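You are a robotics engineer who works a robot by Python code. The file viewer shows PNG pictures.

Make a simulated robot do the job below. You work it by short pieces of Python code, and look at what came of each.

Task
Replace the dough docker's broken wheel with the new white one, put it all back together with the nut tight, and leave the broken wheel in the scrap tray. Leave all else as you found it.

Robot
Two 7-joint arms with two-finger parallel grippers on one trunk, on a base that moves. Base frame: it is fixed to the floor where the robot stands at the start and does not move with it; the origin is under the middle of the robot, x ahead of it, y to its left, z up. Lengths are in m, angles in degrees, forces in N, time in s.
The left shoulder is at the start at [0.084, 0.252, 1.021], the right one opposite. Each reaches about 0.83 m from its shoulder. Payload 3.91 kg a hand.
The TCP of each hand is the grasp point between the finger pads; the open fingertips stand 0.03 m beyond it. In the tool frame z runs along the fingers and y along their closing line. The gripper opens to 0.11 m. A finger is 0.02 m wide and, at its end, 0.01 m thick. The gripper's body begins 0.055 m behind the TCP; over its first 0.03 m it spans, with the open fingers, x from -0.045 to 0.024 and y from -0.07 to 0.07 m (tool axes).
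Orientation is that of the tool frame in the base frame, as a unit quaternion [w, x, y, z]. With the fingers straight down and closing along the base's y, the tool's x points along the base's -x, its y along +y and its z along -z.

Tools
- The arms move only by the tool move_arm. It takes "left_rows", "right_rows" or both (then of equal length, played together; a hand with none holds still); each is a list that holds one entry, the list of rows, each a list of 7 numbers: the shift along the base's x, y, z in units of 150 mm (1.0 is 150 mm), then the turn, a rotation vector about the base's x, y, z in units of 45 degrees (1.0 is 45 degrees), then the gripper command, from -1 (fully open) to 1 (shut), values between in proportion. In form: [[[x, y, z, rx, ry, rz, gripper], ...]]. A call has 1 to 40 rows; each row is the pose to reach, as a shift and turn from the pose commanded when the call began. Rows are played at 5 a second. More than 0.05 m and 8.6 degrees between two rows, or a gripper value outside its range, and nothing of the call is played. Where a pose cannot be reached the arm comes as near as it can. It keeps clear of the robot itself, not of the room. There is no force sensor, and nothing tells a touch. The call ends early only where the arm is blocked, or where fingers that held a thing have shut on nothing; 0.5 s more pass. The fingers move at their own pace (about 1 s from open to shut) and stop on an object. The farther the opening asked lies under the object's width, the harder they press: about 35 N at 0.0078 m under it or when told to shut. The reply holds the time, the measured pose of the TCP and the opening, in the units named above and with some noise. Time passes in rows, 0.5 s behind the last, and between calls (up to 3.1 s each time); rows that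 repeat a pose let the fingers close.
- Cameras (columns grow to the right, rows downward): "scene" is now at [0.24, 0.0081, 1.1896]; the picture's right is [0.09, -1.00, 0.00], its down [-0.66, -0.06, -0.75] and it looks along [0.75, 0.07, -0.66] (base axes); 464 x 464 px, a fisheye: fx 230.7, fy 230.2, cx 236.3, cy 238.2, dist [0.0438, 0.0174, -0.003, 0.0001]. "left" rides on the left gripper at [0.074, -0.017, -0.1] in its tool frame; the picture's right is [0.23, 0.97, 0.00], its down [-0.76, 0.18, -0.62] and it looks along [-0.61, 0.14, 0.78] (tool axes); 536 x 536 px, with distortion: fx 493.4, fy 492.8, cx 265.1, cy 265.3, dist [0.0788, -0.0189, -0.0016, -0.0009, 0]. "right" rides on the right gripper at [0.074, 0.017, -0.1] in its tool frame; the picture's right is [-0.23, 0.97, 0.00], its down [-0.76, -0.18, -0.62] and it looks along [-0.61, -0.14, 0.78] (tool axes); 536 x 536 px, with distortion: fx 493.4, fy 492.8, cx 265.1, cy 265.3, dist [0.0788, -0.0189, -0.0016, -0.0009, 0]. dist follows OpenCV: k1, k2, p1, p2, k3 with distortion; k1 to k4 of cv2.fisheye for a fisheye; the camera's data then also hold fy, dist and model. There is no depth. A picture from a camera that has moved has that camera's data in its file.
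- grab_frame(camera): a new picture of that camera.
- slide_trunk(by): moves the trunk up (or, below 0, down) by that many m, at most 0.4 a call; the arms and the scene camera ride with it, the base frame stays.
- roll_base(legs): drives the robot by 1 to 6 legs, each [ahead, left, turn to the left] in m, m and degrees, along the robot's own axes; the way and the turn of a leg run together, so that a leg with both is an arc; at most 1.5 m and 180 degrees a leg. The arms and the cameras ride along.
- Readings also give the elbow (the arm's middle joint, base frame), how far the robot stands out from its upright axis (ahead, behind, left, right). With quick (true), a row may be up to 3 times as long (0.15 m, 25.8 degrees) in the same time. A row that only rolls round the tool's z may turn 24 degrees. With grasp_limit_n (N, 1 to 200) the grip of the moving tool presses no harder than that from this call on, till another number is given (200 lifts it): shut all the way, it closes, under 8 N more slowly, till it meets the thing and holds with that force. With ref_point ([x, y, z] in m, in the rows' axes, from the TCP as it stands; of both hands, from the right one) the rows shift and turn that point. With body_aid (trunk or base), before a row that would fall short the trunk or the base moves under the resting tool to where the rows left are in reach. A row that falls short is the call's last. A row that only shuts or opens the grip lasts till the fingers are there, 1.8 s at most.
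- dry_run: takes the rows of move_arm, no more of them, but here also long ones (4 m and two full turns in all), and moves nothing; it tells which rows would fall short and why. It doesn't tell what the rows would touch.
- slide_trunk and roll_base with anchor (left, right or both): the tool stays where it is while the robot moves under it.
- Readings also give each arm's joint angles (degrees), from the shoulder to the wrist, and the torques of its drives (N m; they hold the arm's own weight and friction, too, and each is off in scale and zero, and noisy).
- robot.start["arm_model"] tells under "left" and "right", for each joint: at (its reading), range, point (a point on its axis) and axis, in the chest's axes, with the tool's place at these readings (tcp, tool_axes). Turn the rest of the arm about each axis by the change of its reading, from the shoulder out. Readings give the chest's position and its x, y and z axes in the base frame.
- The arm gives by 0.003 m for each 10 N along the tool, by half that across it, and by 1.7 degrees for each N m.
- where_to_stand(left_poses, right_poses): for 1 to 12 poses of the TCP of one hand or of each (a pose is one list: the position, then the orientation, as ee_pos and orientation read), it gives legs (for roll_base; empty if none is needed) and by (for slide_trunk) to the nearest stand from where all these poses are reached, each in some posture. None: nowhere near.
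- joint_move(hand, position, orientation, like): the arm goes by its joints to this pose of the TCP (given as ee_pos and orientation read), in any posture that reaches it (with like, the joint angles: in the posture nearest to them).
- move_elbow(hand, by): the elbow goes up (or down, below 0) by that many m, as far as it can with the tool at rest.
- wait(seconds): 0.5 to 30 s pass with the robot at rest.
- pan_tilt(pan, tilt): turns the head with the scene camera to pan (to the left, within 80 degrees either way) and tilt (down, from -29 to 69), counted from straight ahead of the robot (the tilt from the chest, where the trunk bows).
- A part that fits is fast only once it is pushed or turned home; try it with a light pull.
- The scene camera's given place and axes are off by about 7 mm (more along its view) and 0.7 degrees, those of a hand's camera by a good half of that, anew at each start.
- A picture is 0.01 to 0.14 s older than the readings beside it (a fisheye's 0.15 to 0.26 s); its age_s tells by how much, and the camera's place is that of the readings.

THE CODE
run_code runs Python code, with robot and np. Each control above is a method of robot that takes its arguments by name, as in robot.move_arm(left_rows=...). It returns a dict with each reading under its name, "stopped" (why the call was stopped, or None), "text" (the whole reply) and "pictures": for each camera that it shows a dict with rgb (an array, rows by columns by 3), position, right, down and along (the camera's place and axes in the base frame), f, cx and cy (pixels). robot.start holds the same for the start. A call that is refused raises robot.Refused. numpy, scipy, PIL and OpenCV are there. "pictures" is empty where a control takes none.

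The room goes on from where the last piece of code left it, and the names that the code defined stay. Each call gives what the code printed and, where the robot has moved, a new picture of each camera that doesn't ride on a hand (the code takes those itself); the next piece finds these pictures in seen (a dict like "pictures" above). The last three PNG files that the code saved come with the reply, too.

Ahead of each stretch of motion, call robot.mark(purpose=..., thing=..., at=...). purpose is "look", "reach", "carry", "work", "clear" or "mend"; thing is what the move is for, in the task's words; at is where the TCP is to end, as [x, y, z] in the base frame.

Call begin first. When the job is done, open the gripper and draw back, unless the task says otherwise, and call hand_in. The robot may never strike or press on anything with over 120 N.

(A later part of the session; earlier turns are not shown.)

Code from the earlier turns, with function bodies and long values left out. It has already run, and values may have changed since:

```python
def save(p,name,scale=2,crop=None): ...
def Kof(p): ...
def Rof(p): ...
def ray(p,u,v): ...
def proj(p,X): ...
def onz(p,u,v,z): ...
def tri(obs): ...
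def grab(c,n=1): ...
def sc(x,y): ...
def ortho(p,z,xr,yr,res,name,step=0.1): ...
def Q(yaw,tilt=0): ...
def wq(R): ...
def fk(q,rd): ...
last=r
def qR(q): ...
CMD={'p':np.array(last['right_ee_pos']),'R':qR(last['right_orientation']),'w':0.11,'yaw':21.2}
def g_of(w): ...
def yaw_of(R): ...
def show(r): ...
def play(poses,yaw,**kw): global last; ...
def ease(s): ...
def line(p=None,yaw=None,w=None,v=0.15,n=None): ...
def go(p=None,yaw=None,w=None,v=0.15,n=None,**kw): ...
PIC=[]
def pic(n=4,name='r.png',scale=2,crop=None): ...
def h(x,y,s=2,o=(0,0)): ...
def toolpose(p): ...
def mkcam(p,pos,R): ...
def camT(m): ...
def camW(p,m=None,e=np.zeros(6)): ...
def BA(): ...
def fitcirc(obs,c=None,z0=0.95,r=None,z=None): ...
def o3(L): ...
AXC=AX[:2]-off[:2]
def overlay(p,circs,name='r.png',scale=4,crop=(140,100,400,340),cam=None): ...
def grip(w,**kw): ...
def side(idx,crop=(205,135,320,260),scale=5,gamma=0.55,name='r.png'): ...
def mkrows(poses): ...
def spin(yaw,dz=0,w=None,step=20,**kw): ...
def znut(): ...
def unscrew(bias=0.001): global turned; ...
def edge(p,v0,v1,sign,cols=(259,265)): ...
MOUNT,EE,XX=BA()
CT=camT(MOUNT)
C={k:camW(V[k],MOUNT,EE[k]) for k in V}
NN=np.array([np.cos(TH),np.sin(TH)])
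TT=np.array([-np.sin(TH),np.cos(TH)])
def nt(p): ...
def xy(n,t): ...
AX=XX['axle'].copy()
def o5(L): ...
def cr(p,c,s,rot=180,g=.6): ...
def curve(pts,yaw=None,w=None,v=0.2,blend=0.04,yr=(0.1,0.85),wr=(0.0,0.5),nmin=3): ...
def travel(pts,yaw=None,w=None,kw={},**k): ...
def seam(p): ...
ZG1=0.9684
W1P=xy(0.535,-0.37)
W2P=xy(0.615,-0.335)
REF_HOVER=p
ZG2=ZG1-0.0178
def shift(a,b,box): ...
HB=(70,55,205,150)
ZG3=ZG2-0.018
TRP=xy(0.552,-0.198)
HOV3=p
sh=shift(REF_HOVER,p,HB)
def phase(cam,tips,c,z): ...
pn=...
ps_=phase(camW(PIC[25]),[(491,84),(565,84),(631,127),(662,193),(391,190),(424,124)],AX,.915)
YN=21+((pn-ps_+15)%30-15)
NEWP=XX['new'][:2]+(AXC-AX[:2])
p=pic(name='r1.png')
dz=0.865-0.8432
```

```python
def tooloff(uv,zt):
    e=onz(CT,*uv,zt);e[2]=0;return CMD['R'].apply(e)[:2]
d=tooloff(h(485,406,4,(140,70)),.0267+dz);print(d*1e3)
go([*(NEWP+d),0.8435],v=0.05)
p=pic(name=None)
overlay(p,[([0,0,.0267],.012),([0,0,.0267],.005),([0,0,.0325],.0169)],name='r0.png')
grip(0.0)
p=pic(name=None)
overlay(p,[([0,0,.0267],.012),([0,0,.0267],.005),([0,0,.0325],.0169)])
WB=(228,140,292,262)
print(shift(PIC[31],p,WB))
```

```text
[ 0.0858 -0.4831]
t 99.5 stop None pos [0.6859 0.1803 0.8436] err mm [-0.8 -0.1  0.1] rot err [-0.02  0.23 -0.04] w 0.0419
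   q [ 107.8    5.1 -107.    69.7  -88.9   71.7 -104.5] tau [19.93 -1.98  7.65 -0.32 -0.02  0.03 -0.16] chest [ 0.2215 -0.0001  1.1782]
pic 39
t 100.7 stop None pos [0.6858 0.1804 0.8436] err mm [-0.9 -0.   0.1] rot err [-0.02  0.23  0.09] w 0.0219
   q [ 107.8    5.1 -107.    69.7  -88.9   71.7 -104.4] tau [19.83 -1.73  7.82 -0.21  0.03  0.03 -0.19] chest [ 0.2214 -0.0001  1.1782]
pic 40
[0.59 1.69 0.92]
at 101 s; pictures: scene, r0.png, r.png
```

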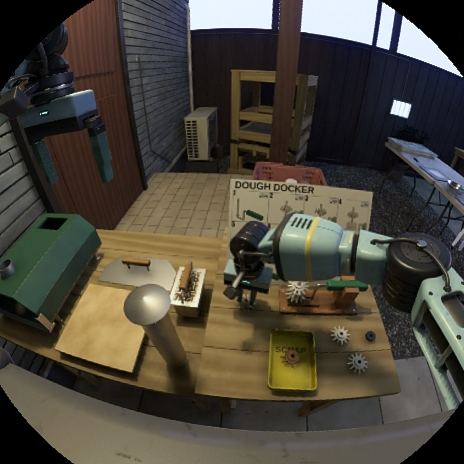

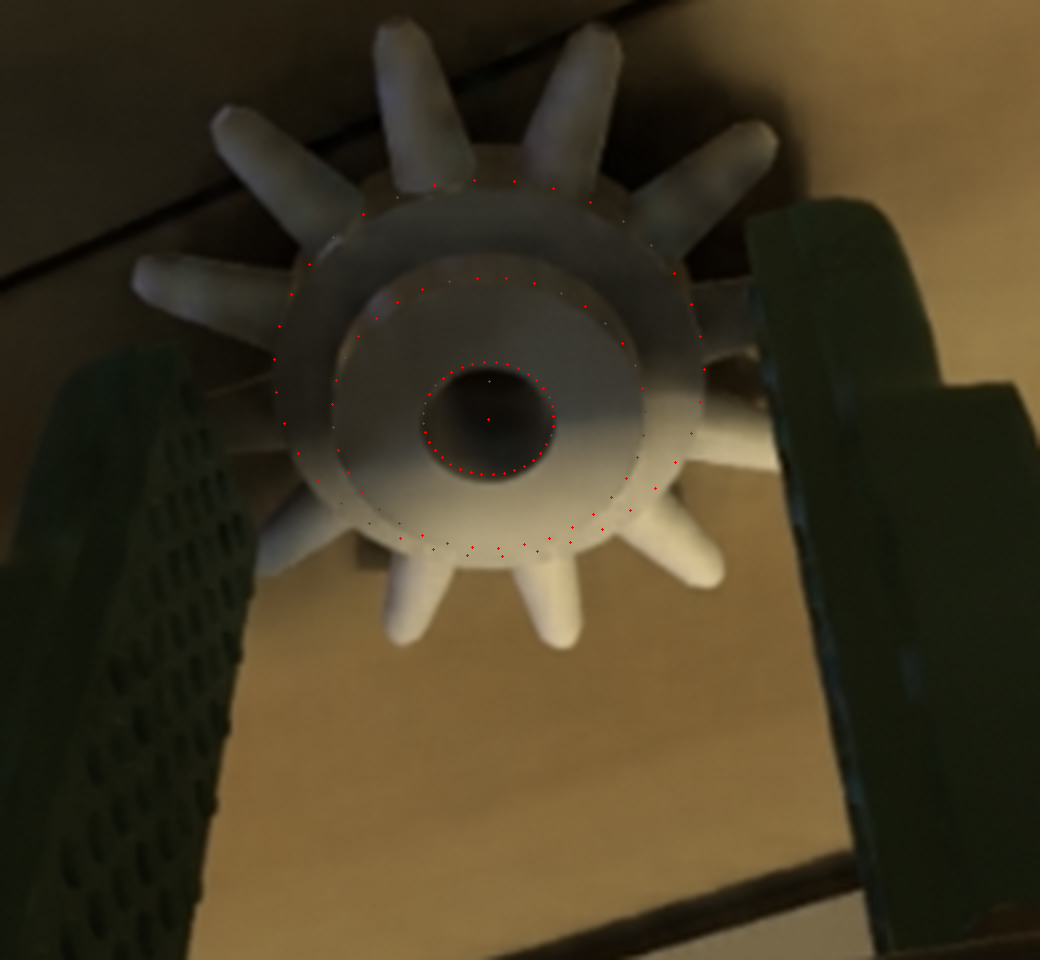

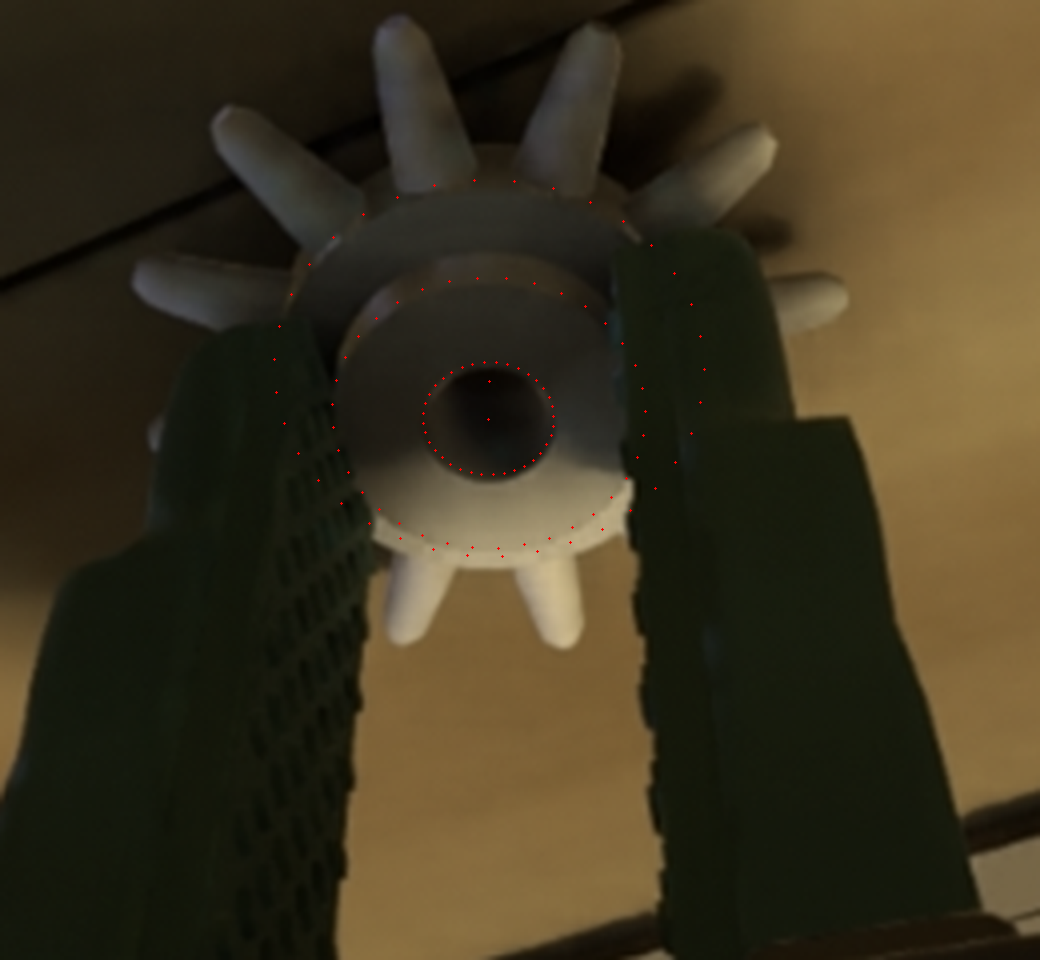

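```python
tg=AXC-0.0003*NN
robot.mark(purpose="carry",thing="new white wheel",at=[*map(float,tg),ZG3])
travel([[*NEWP,0.97],[*xy(0.71,-0.12),1.035],[*tg,1.035],[*tg,1.014]],21,blend=0.03,v=0.17,yr=(.2,.7))
p=pic(name='r1.png')
print('handle',shift(REF_HOVER,p,HB),'sheet',shift(REF_HOVER,p,(345,100,480,175)),'wheel',shift(REF_HOVER,p,WB),'axle vs HOV3',shift(HOV3,p,(225,45,300,100)))
overlay(p,[([0,0,.0267],.012),([0,0,.0267],.005),([0,0,.0267+1.014-ZG3+.018],.005)],crop=(140,40,400,280))
```

```text
t 103.9 stop None pos [0.7469 0.0605 1.0133] err mm [ 0.   0.5 -0.7] rot err [-0.02  0.11 -0.02] w 0.0219
   q [ 124.1   27.2 -100.1   86.2  -80.    85.5 -122.1] tau [18.92 -1.88  8.66 -1.38  0.04  0.   -0.2 ] chest [ 0.2214 -0.0002  1.1781]
pic 41
handle [ 1.87 -0.78  0.98] sheet [ 1.23 -0.33  0.99] wheel [0.01 0.56 0.98] axle vs HOV3 [3.02 0.49 0.98]
at 104 s; pictures: scene, r1.png, r.png
```

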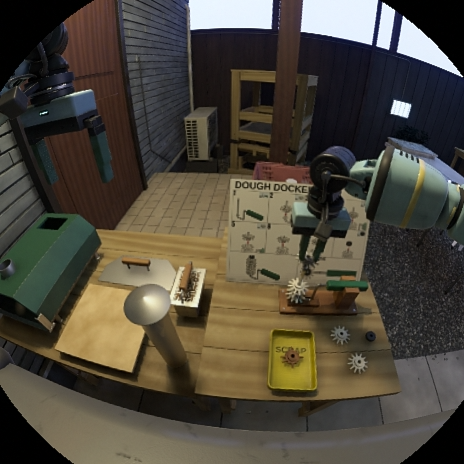

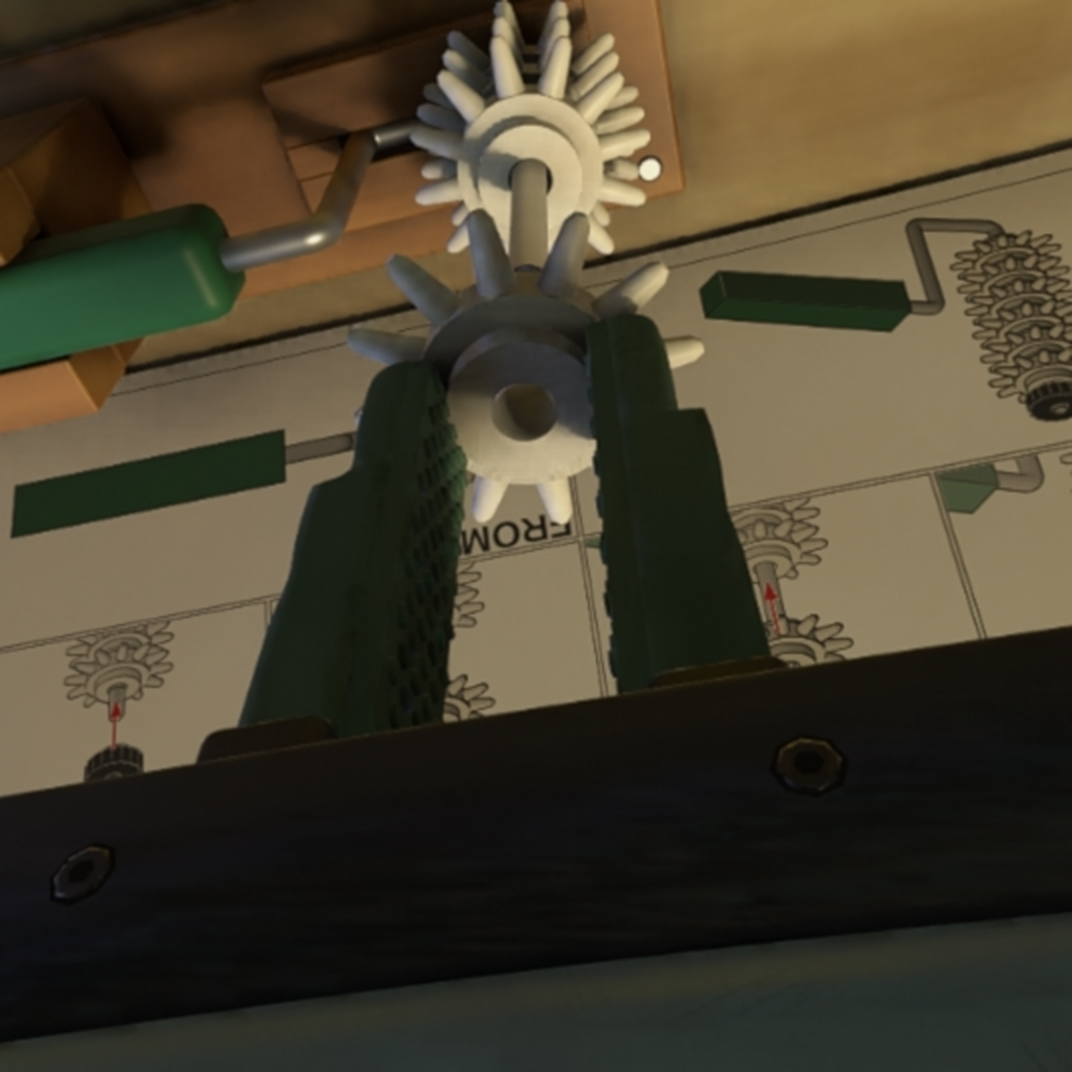

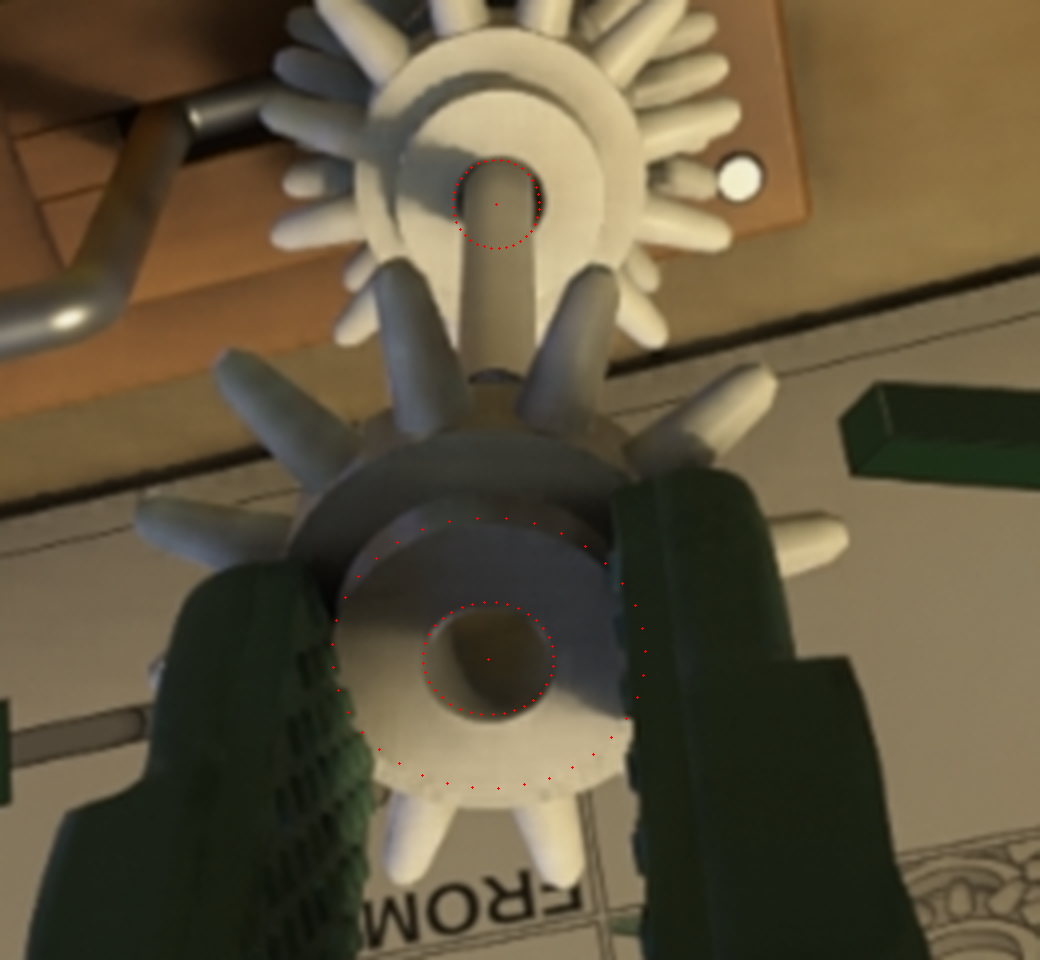

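```python
tg=tg-0.0005*NN+0.0003*TT
go([*tg,0.996],v=0.025)
p=pic(name='r1.png');print('wheel',shift(PIC[-2],p,WB))
```

```text
t 105.4 stop None pos [0.7456 0.0605 0.9952] err mm [-0.7  0.4 -0.8] rot err [-0.02  0.11 -0.02] w 0.0219
   q [ 122.5   27.2 -100.7   86.8  -81.4   84.  -121.5] tau [19.23 -0.84  8.48 -0.84  0.    0.02 -0.14] chest [ 0.2215 -0.0001  1.1781]
pic 42
wheel [0.1  0.11 0.99]
at 105 s; pictures: scene, r1.png
```

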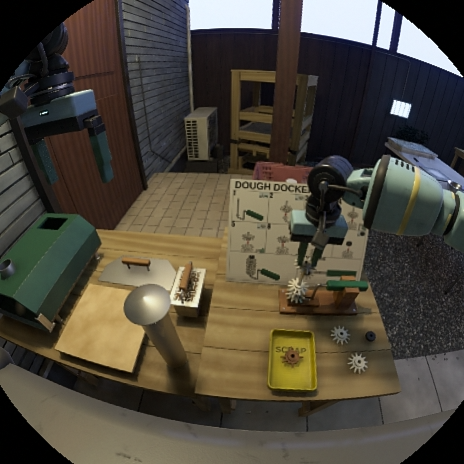

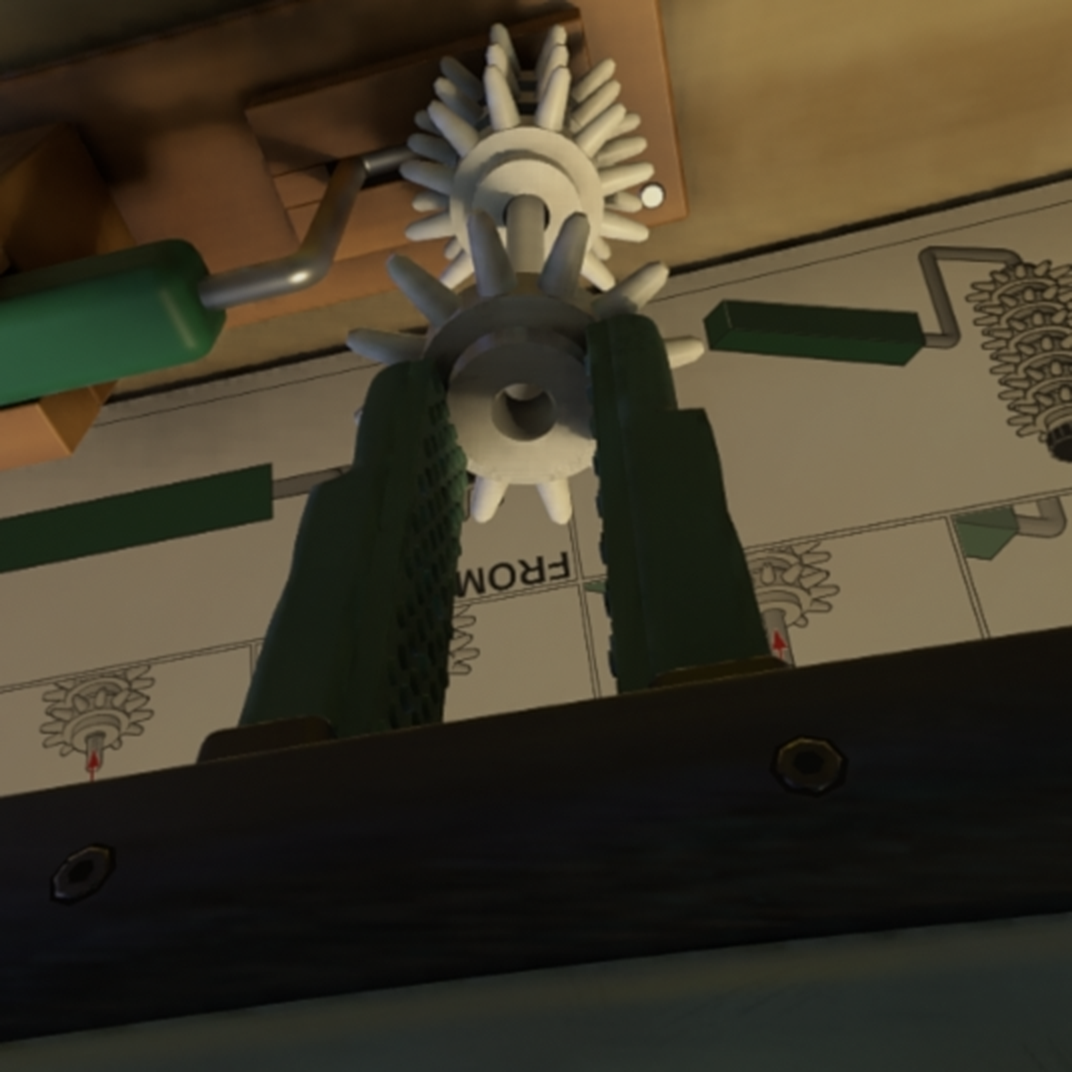

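```python
r=go([*(tg+0.0002*NN),ZG3-0.0005],v=0.06)
p=pic(name='r0.png');print('wheel',shift(PIC[-2],p,(172,95,355,185)))
assert not r['stopped'] and r['right_ee_pos'][2]<ZG3+0.002
robot.mark(purpose="clear",thing="new white wheel",at=[*map(float,tg),ZG3])
grip(0.042)
p=pic(name='r1.png')
robot.mark(purpose="reach",thing="second wheel of the dough docker",at=[*map(float,W2P),0.8435])
travel([[*tg,1.015],[*xy(0.66,-0.27),1.015],[*W2P,0.95],[*W2P,0.8436]],21,blend=0.025)
p=pic(name=None)
overlay(p,[([0,0,.0267],.012),([0,0,.0267],.005),([0,0,.0325],.0169)])
```

```text
t 107.3 stop None pos [0.7445 0.0601 0.9325] err mm [-2.  -0.1  0.4] rot err [-0.02  0.11 -0.02] w 0.0219
   q [ 117.1   26.5 -104.2   86.   -85.5   77.8 -121.3] tau [19.2  -1.14  8.25 -0.5  -0.01  0.07 -0.12] chest [0.2209 0.0008 1.1791]
pic 43
wheel [10.05 10.38  0.58]
t 107.9 stop None pos [0.7444 0.0602 0.9324] err mm [-2.1  0.   0.3] rot err [-0.02  0.11 -0.02] w 0.042
   q [ 117.1   26.5 -104.2   86.   -85.5   77.8 -121.3] tau [19.32 -1.03  8.62 -0.93  0.03  0.07 -0.19] chest [0.221  0.0008 1.1791]
pic 44
t 111.2 stop None pos [ 0.6925 -0.0915  0.8432] err mm [-1.7  0.9 -0.4] rot err [-0.02  0.11 -0.02] w 0.042
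   q [ 111.    51.2 -111.7  111.1 -100.2   68.7 -117.8] tau [14.3  -0.35  7.97  1.23 -0.07  0.   -0.16] chest [0.2211 0.0008 1.1786]
pic 45
at 111 s; pictures: scene, r0.png, r1.png, r.png
```

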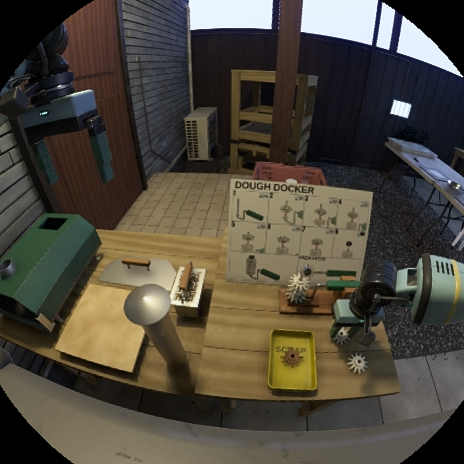

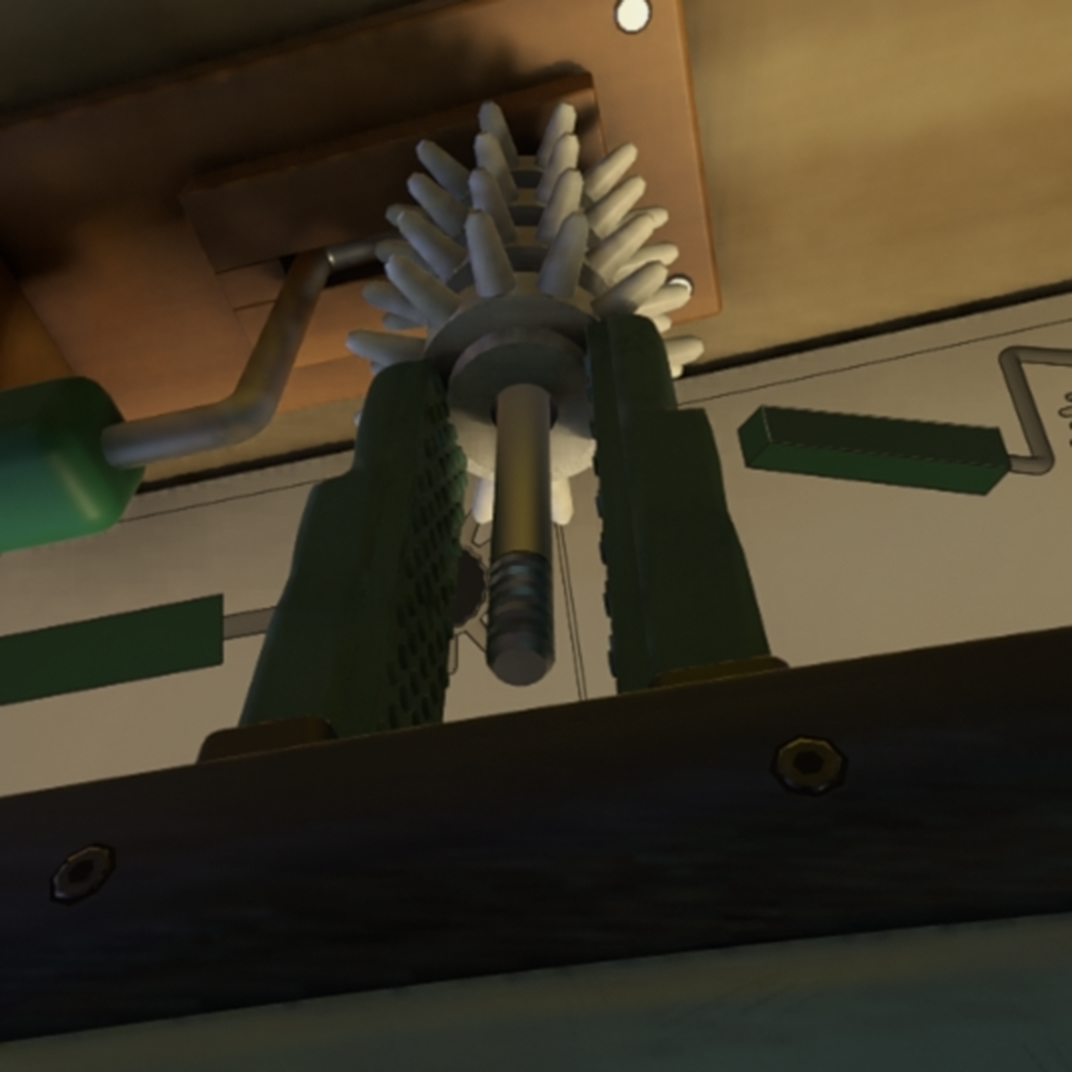

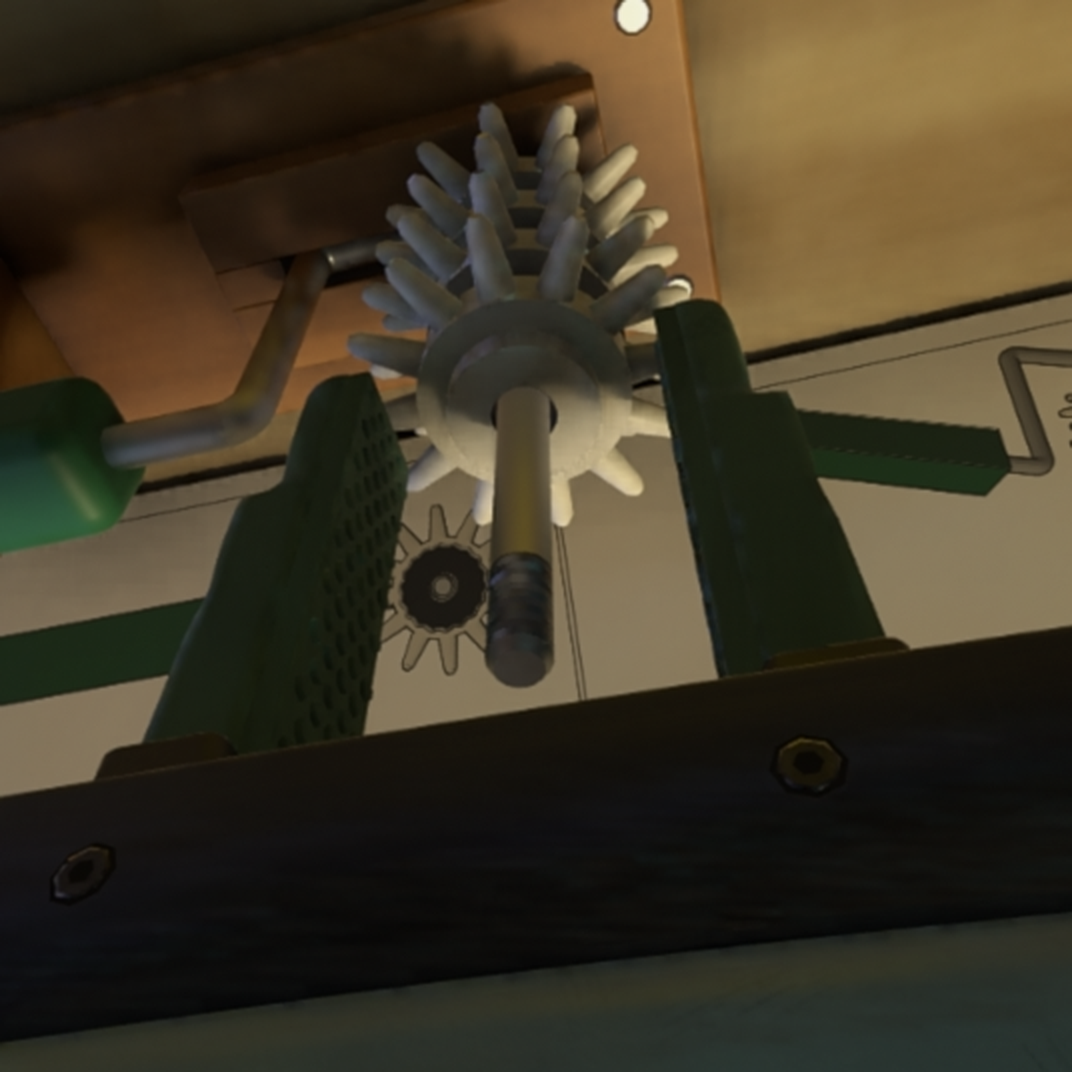

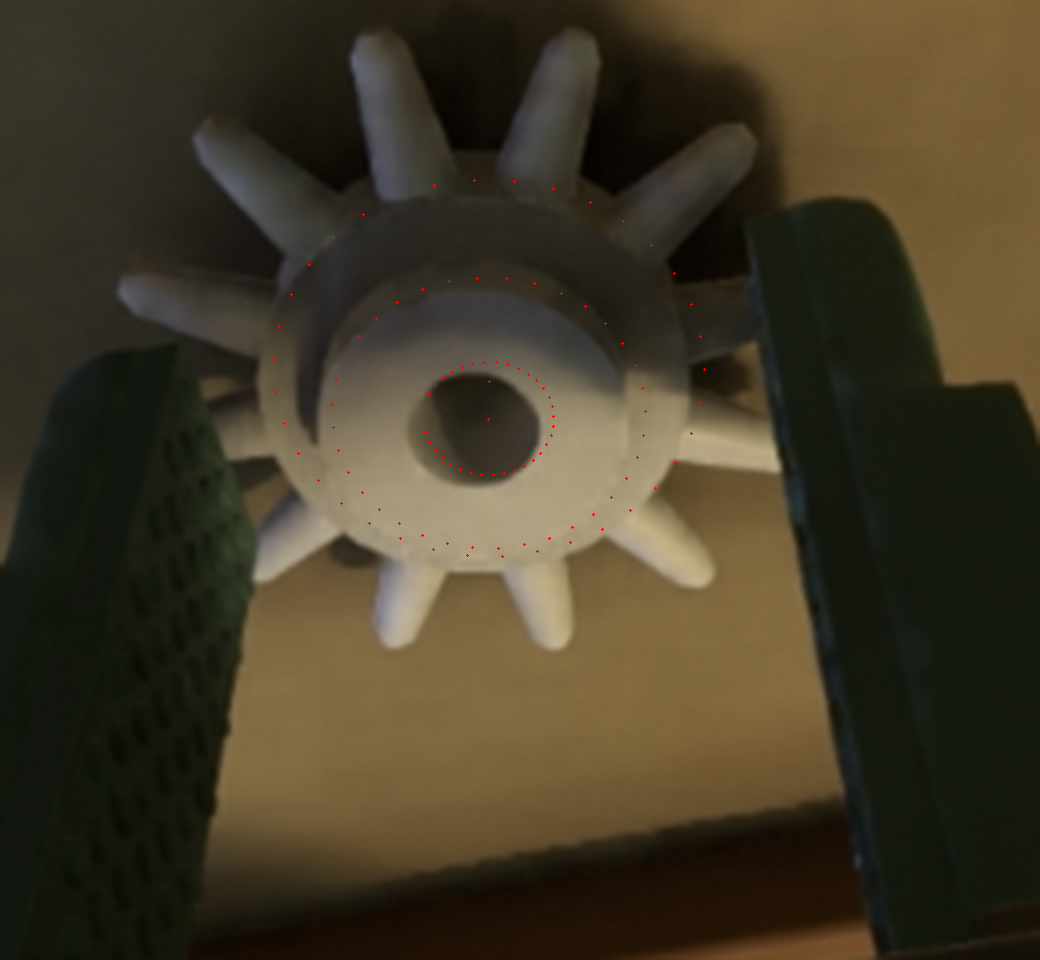

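```python
r=grip(0.0)
p=pic(name=None);overlay(p,[([0,0,.0267],.012),([0,0,.0267],.005),([0,0,.0325],.0169)],name='r0.png')
sh=shift(PIC[31],p,WB);print(sh)
assert 0.02<r['right_gripper_width']<0.026 and sh[2]>.8
U0=proj(CT,[0,0,.0267])[0]
d=tooloff(U0+sh[:2],.0267);print(d*1e3)
tg=AXC-d-0.0002*NN
robot.mark(purpose="carry",thing="second wheel of the dough docker",at=[*map(float,tg),ZG2])
travel([[*W2P,0.96],[*xy(0.665,-0.27),1.035],[*tg,1.035],[*tg,1.014]],21,blend=0.03,v=0.18)
p=pic(name=None)
print('handle',shift(REF_HOVER,p,HB),'sheet',shift(REF_HOVER,p,(345,100,480,175)),'wheel',shift(REF_HOVER,p,WB))
overlay(p,[([0,0,.0267],.012),([0,0,.0267],.005),([0,0,.0267+1.014-ZG3],.005)],crop=(140,40,400,280))
```

```text
t 112.1 stop None pos [ 0.6934 -0.0922  0.8424] err mm [-0.8  0.2 -1.2] rot err [ 0.    0.   -0.02] w 0.023
   q [ 111.    51.3 -111.7  111.1 -100.3   68.6 -117.8] tau [14.4  -1.28  8.09  0.87 -0.05  0.03 -0.12] chest [0.2211 0.0008 1.1786]
pic 46
[0.8  1.51 0.99]
[0.5018 0.3114]
t 115.4 stop None pos [0.7472 0.06   1.0141] err mm [0.7 0.3 0.1] rot err [-0.02  0.11 -0.02] w 0.023
   q [ 123.8   27.2 -100.1   86.3  -80.2   85.4 -122. ] tau [18.94 -1.91  8.56 -1.2   0.03  0.06 -0.17] chest [0.2216 0.0002 1.1798]
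pic 47
handle [1.75 0.78 0.98] sheet [0.56 0.72 0.99] wheel [0.73 1.15 0.99]
at 115 s; pictures: scene, r0.png, r.png
```

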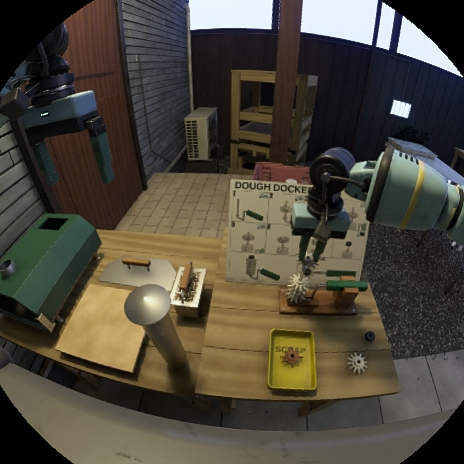

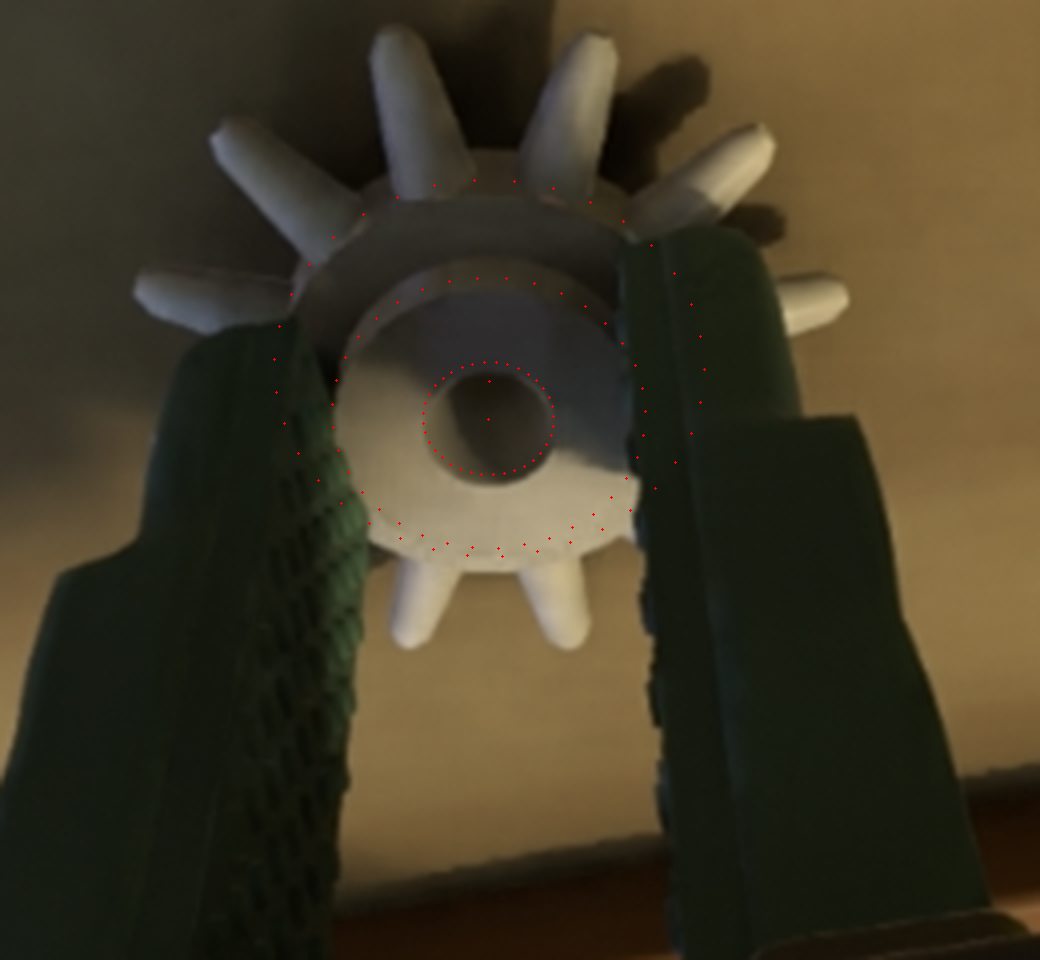

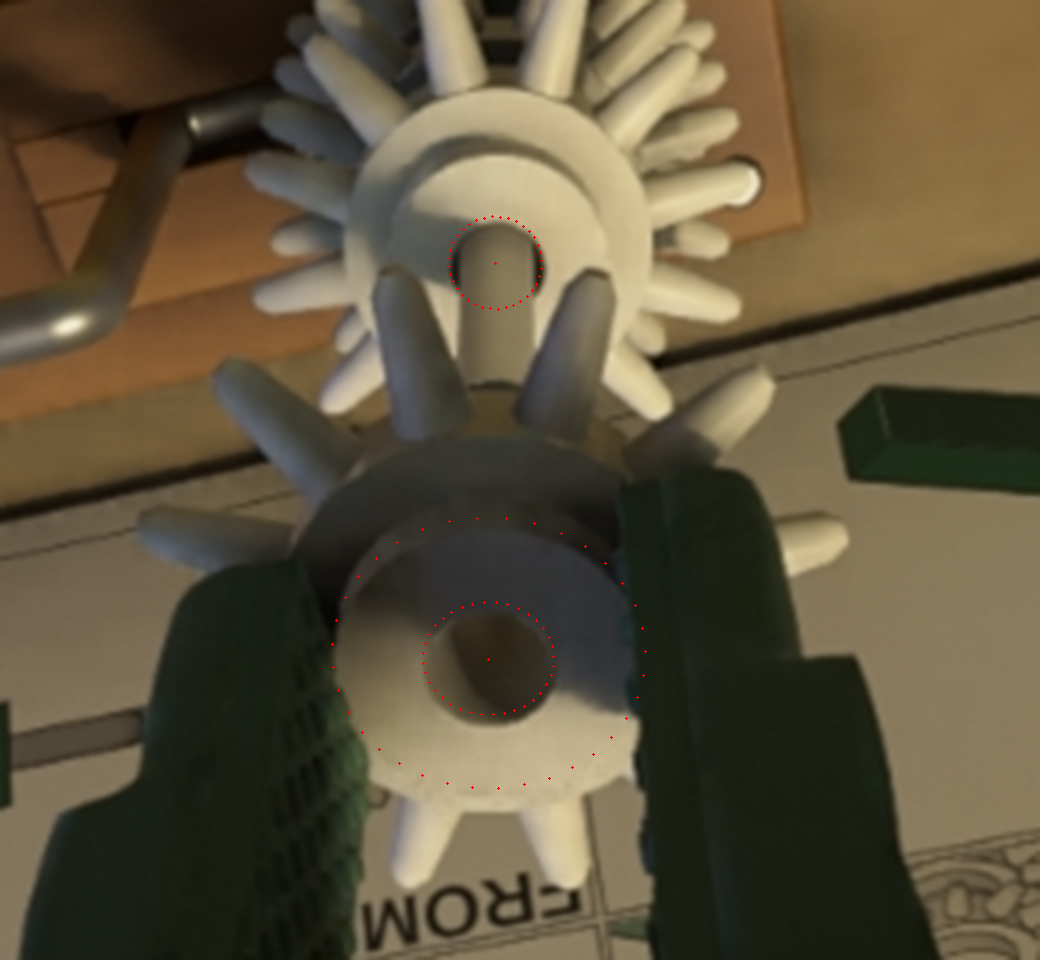

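```python
r=go([*tg,0.996],v=0.025)
p=pic(name=None);sh=shift(PIC[-2],p,WB);print('wheel',sh)
assert not r['stopped'] and r['right_ee_pos'][2]<0.998 and np.abs(sh[:2]).max()<1.5
r=go([*tg,ZG2-0.0005],v=0.06)
assert not r['stopped'] and r['right_ee_pos'][2]<ZG2+0.002
robot.mark(purpose="clear",thing="second wheel of the dough docker",at=[*map(float,tg),ZG2])
grip(0.042)
p=pic(name='r1.png')
d=tooloff(h(993-675,420,5,(195,125)),.026);print(d*1e3)
W1Q=W1P+d
robot.mark(purpose="reach",thing="top wheel of the dough docker",at=[*map(float,W1Q),0.8436])
travel([[*tg,1.015],[*xy(0.66,-0.26),1.015],[*W1Q,0.92],[*W1Q,0.8436]],21,blend=0.025)
p=pic(name=None)
overlay(p,[([0,0,.0267],.012),([0,0,.0267],.005),([0,0,.0325],.0169)])
```

```text
t 117.0 stop None pos [0.7467 0.0598 0.995 ] err mm [ 0.2  0.1 -1. ] rot err [-0.02  0.11 -0.02] w 0.023
   q [ 122.    27.2 -100.8   86.5  -81.6   83.8 -121.8] tau [19.14 -1.31  8.49 -0.58 -0.07 -0.01 -0.16] chest [0.2216 0.0001 1.1798]
pic 48
wheel [-0.02  0.16  0.98]
t 118.6 stop None pos [0.7467 0.0607 0.95  ] err mm [ 0.2  1.  -0.1] rot err [ 0.    0.   -0.02] w 0.023
   q [ 117.9   27.  -102.3   86.3  -85.1   80.  -121.4] tau [18.18 -0.61  7.89 -0.28 -0.02 -0.03 -0.23] chest [0.2214 0.0001 1.1799]
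t 119.2 stop None pos [0.7468 0.0607 0.9487] err mm [ 0.3  1.  -1.4] rot err [ 0.    0.   -0.02] w 0.0417
   q [ 117.8   27.  -102.4   86.4  -85.2   79.9 -121.4] tau [18.92 -1.48  8.75 -0.76  0.01  0.06 -0.19] chest [0.2216 0.0001 1.1798]
pic 49
[ 1.1718 -0.9322]
t 122.7 stop None pos [ 0.6324 -0.1552  0.8419] err mm [-0.8 -0.6 -1.7] rot err [0.11 0.02 0.09] w 0.0417
   q [ 111.6   64.4 -115.7  126.8 -107.8   68.9 -114. ] tau [11.06 -0.53  7.23  1.71 -0.04 -0.04 -0.19] chest [0.2209 0.0012 1.1781]
pic 50
at 123 s; pictures: scene, r1.png, r.png
```

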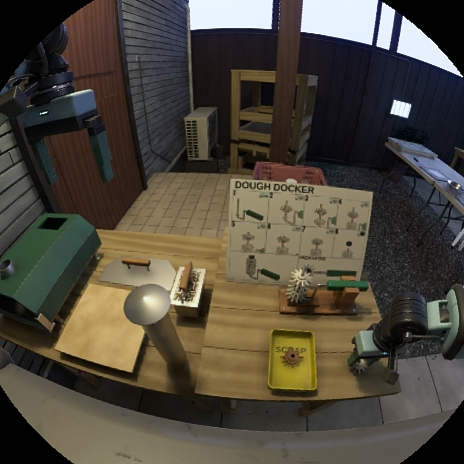

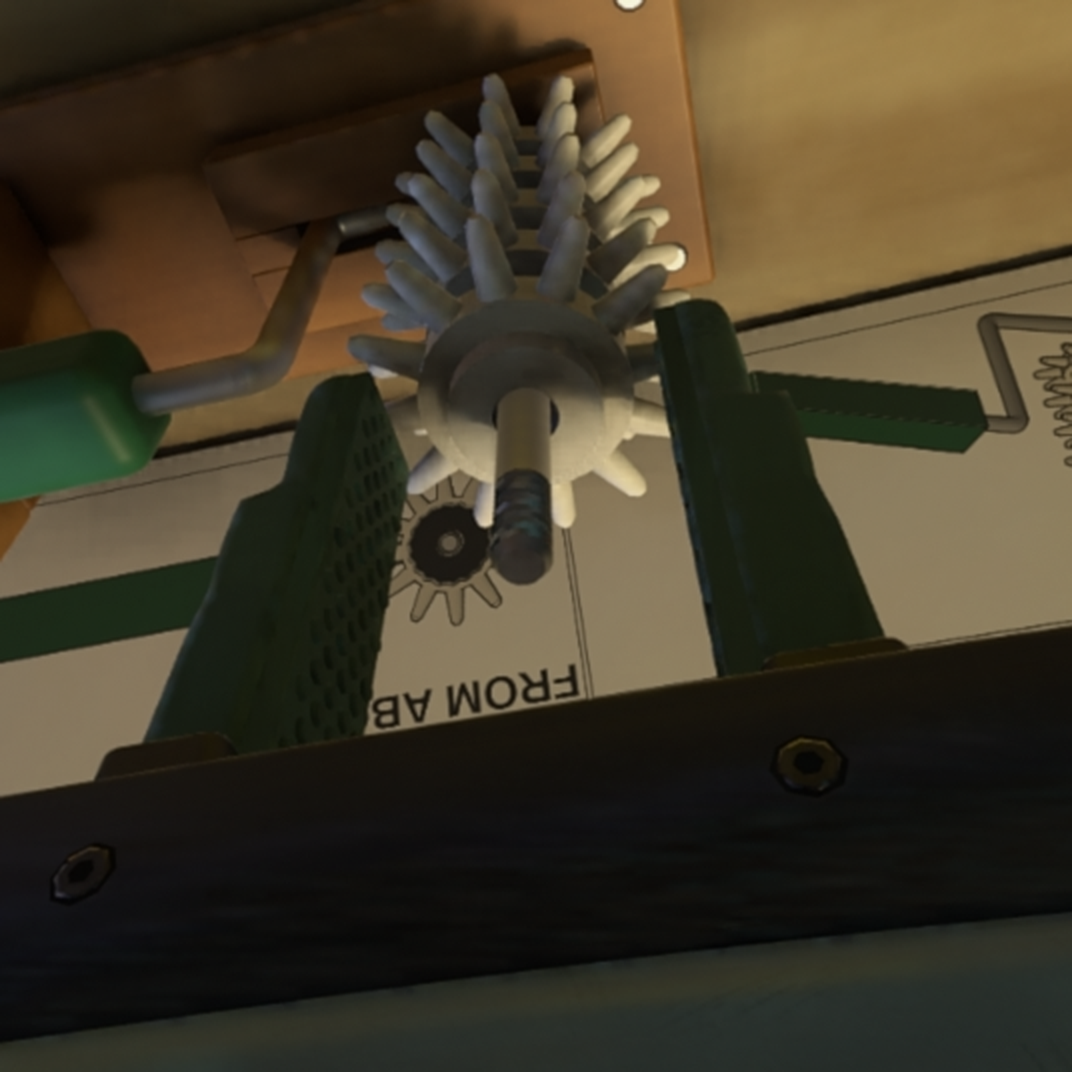

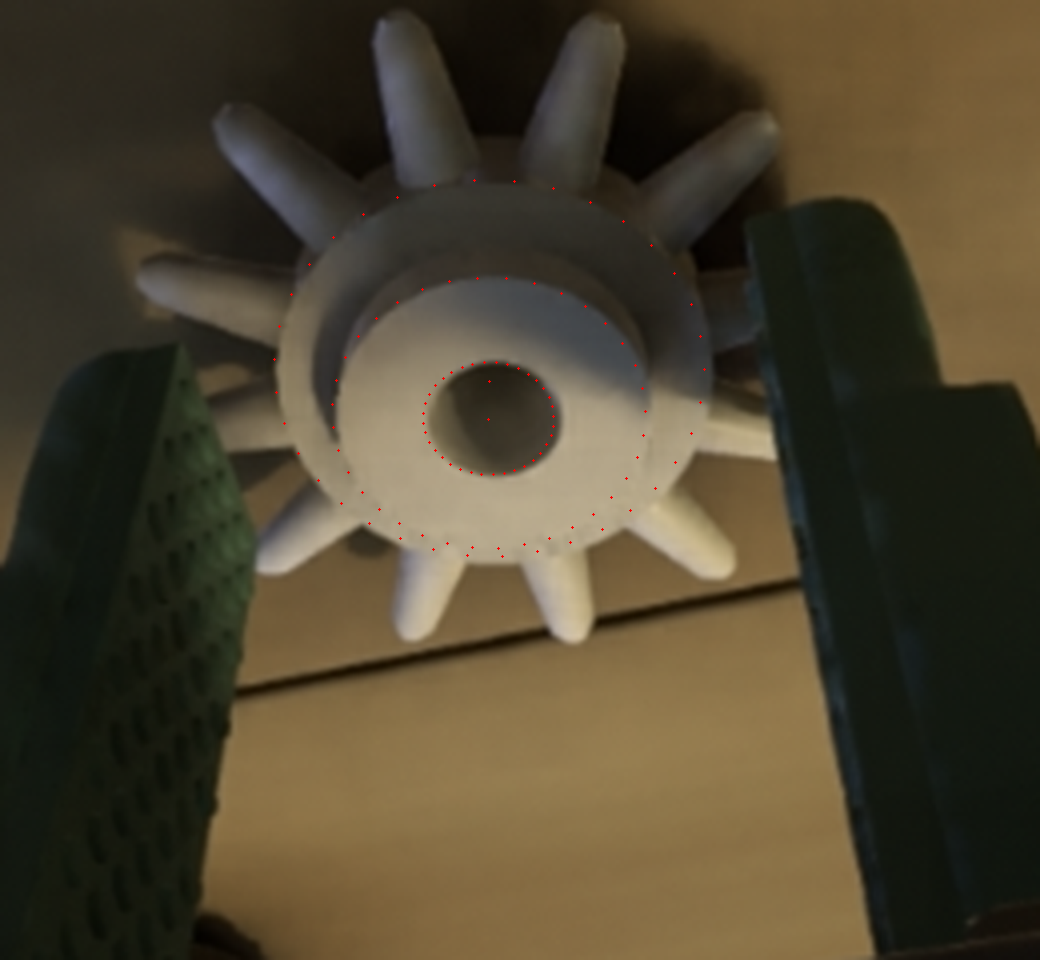

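```python
r=grip(0.0)
p=pic(name=None);overlay(p,[([0,0,.0267],.012),([0,0,.0267],.005),([0,0,.0325],.0169)],name='r0.png')
sh=shift(PIC[31],p,WB);print(sh)
assert 0.02<r['right_gripper_width']<0.026 and sh[2]>.8
d=tooloff(U0+sh[:2],.0267);print(d*1e3)
tg=AXC-d-0.0003*NN
robot.mark(purpose="carry",thing="top wheel of the dough docker",at=[*map(float,tg),ZG1])
travel([[*W1Q,0.93],[*xy(0.665,-0.26),1.035],[*tg,1.035],[*tg,1.014]],21,blend=0.03,v=0.18)
p=pic(name=None)
print('handle',shift(REF_HOVER,p,HB),'sheet',shift(REF_HOVER,p,(345,100,480,175)),'wheel',shift(REF_HOVER,p,WB))
overlay(p,[([0,0,.0267],.012),([0,0,.0267],.005),([0,0,.0267+1.014-ZG2],.005)],crop=(140,40,400,280))
```

```text
t 123.6 stop None pos [ 0.6325 -0.1552  0.8419] err mm [-0.7 -0.6 -1.7] rot err [ 0.13 -0.09  0.09] w 0.0229
   q [ 111.5   64.4 -115.6  126.8 -107.9   68.9 -114. ] tau [10.71 -0.84  7.11  1.33  0.04  0.06 -0.21] chest [0.2209 0.0012 1.1781]
pic 51
[-0.05 -0.87  0.97]
[-0.3048 -0.054 ]
t 127.1 stop None pos [0.7478 0.0606 1.0152] err mm [0.6 0.6 1.2] rot err [0.11 0.02 0.09] w 0.0229
   q [ 124.5   27.1 -100.6   86.1  -79.8   85.2 -122.2] tau [19.5  -1.62  8.48 -0.86 -0.02 -0.03 -0.14] chest [ 0.2212 -0.0004  1.1755]
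pic 52
handle [-0.78 -1.59  0.98] sheet [ 0.51 -1.32  0.99] wheel [-0.13 -0.56  0.99]
at 127 s; pictures: scene, r0.png, r.png
```

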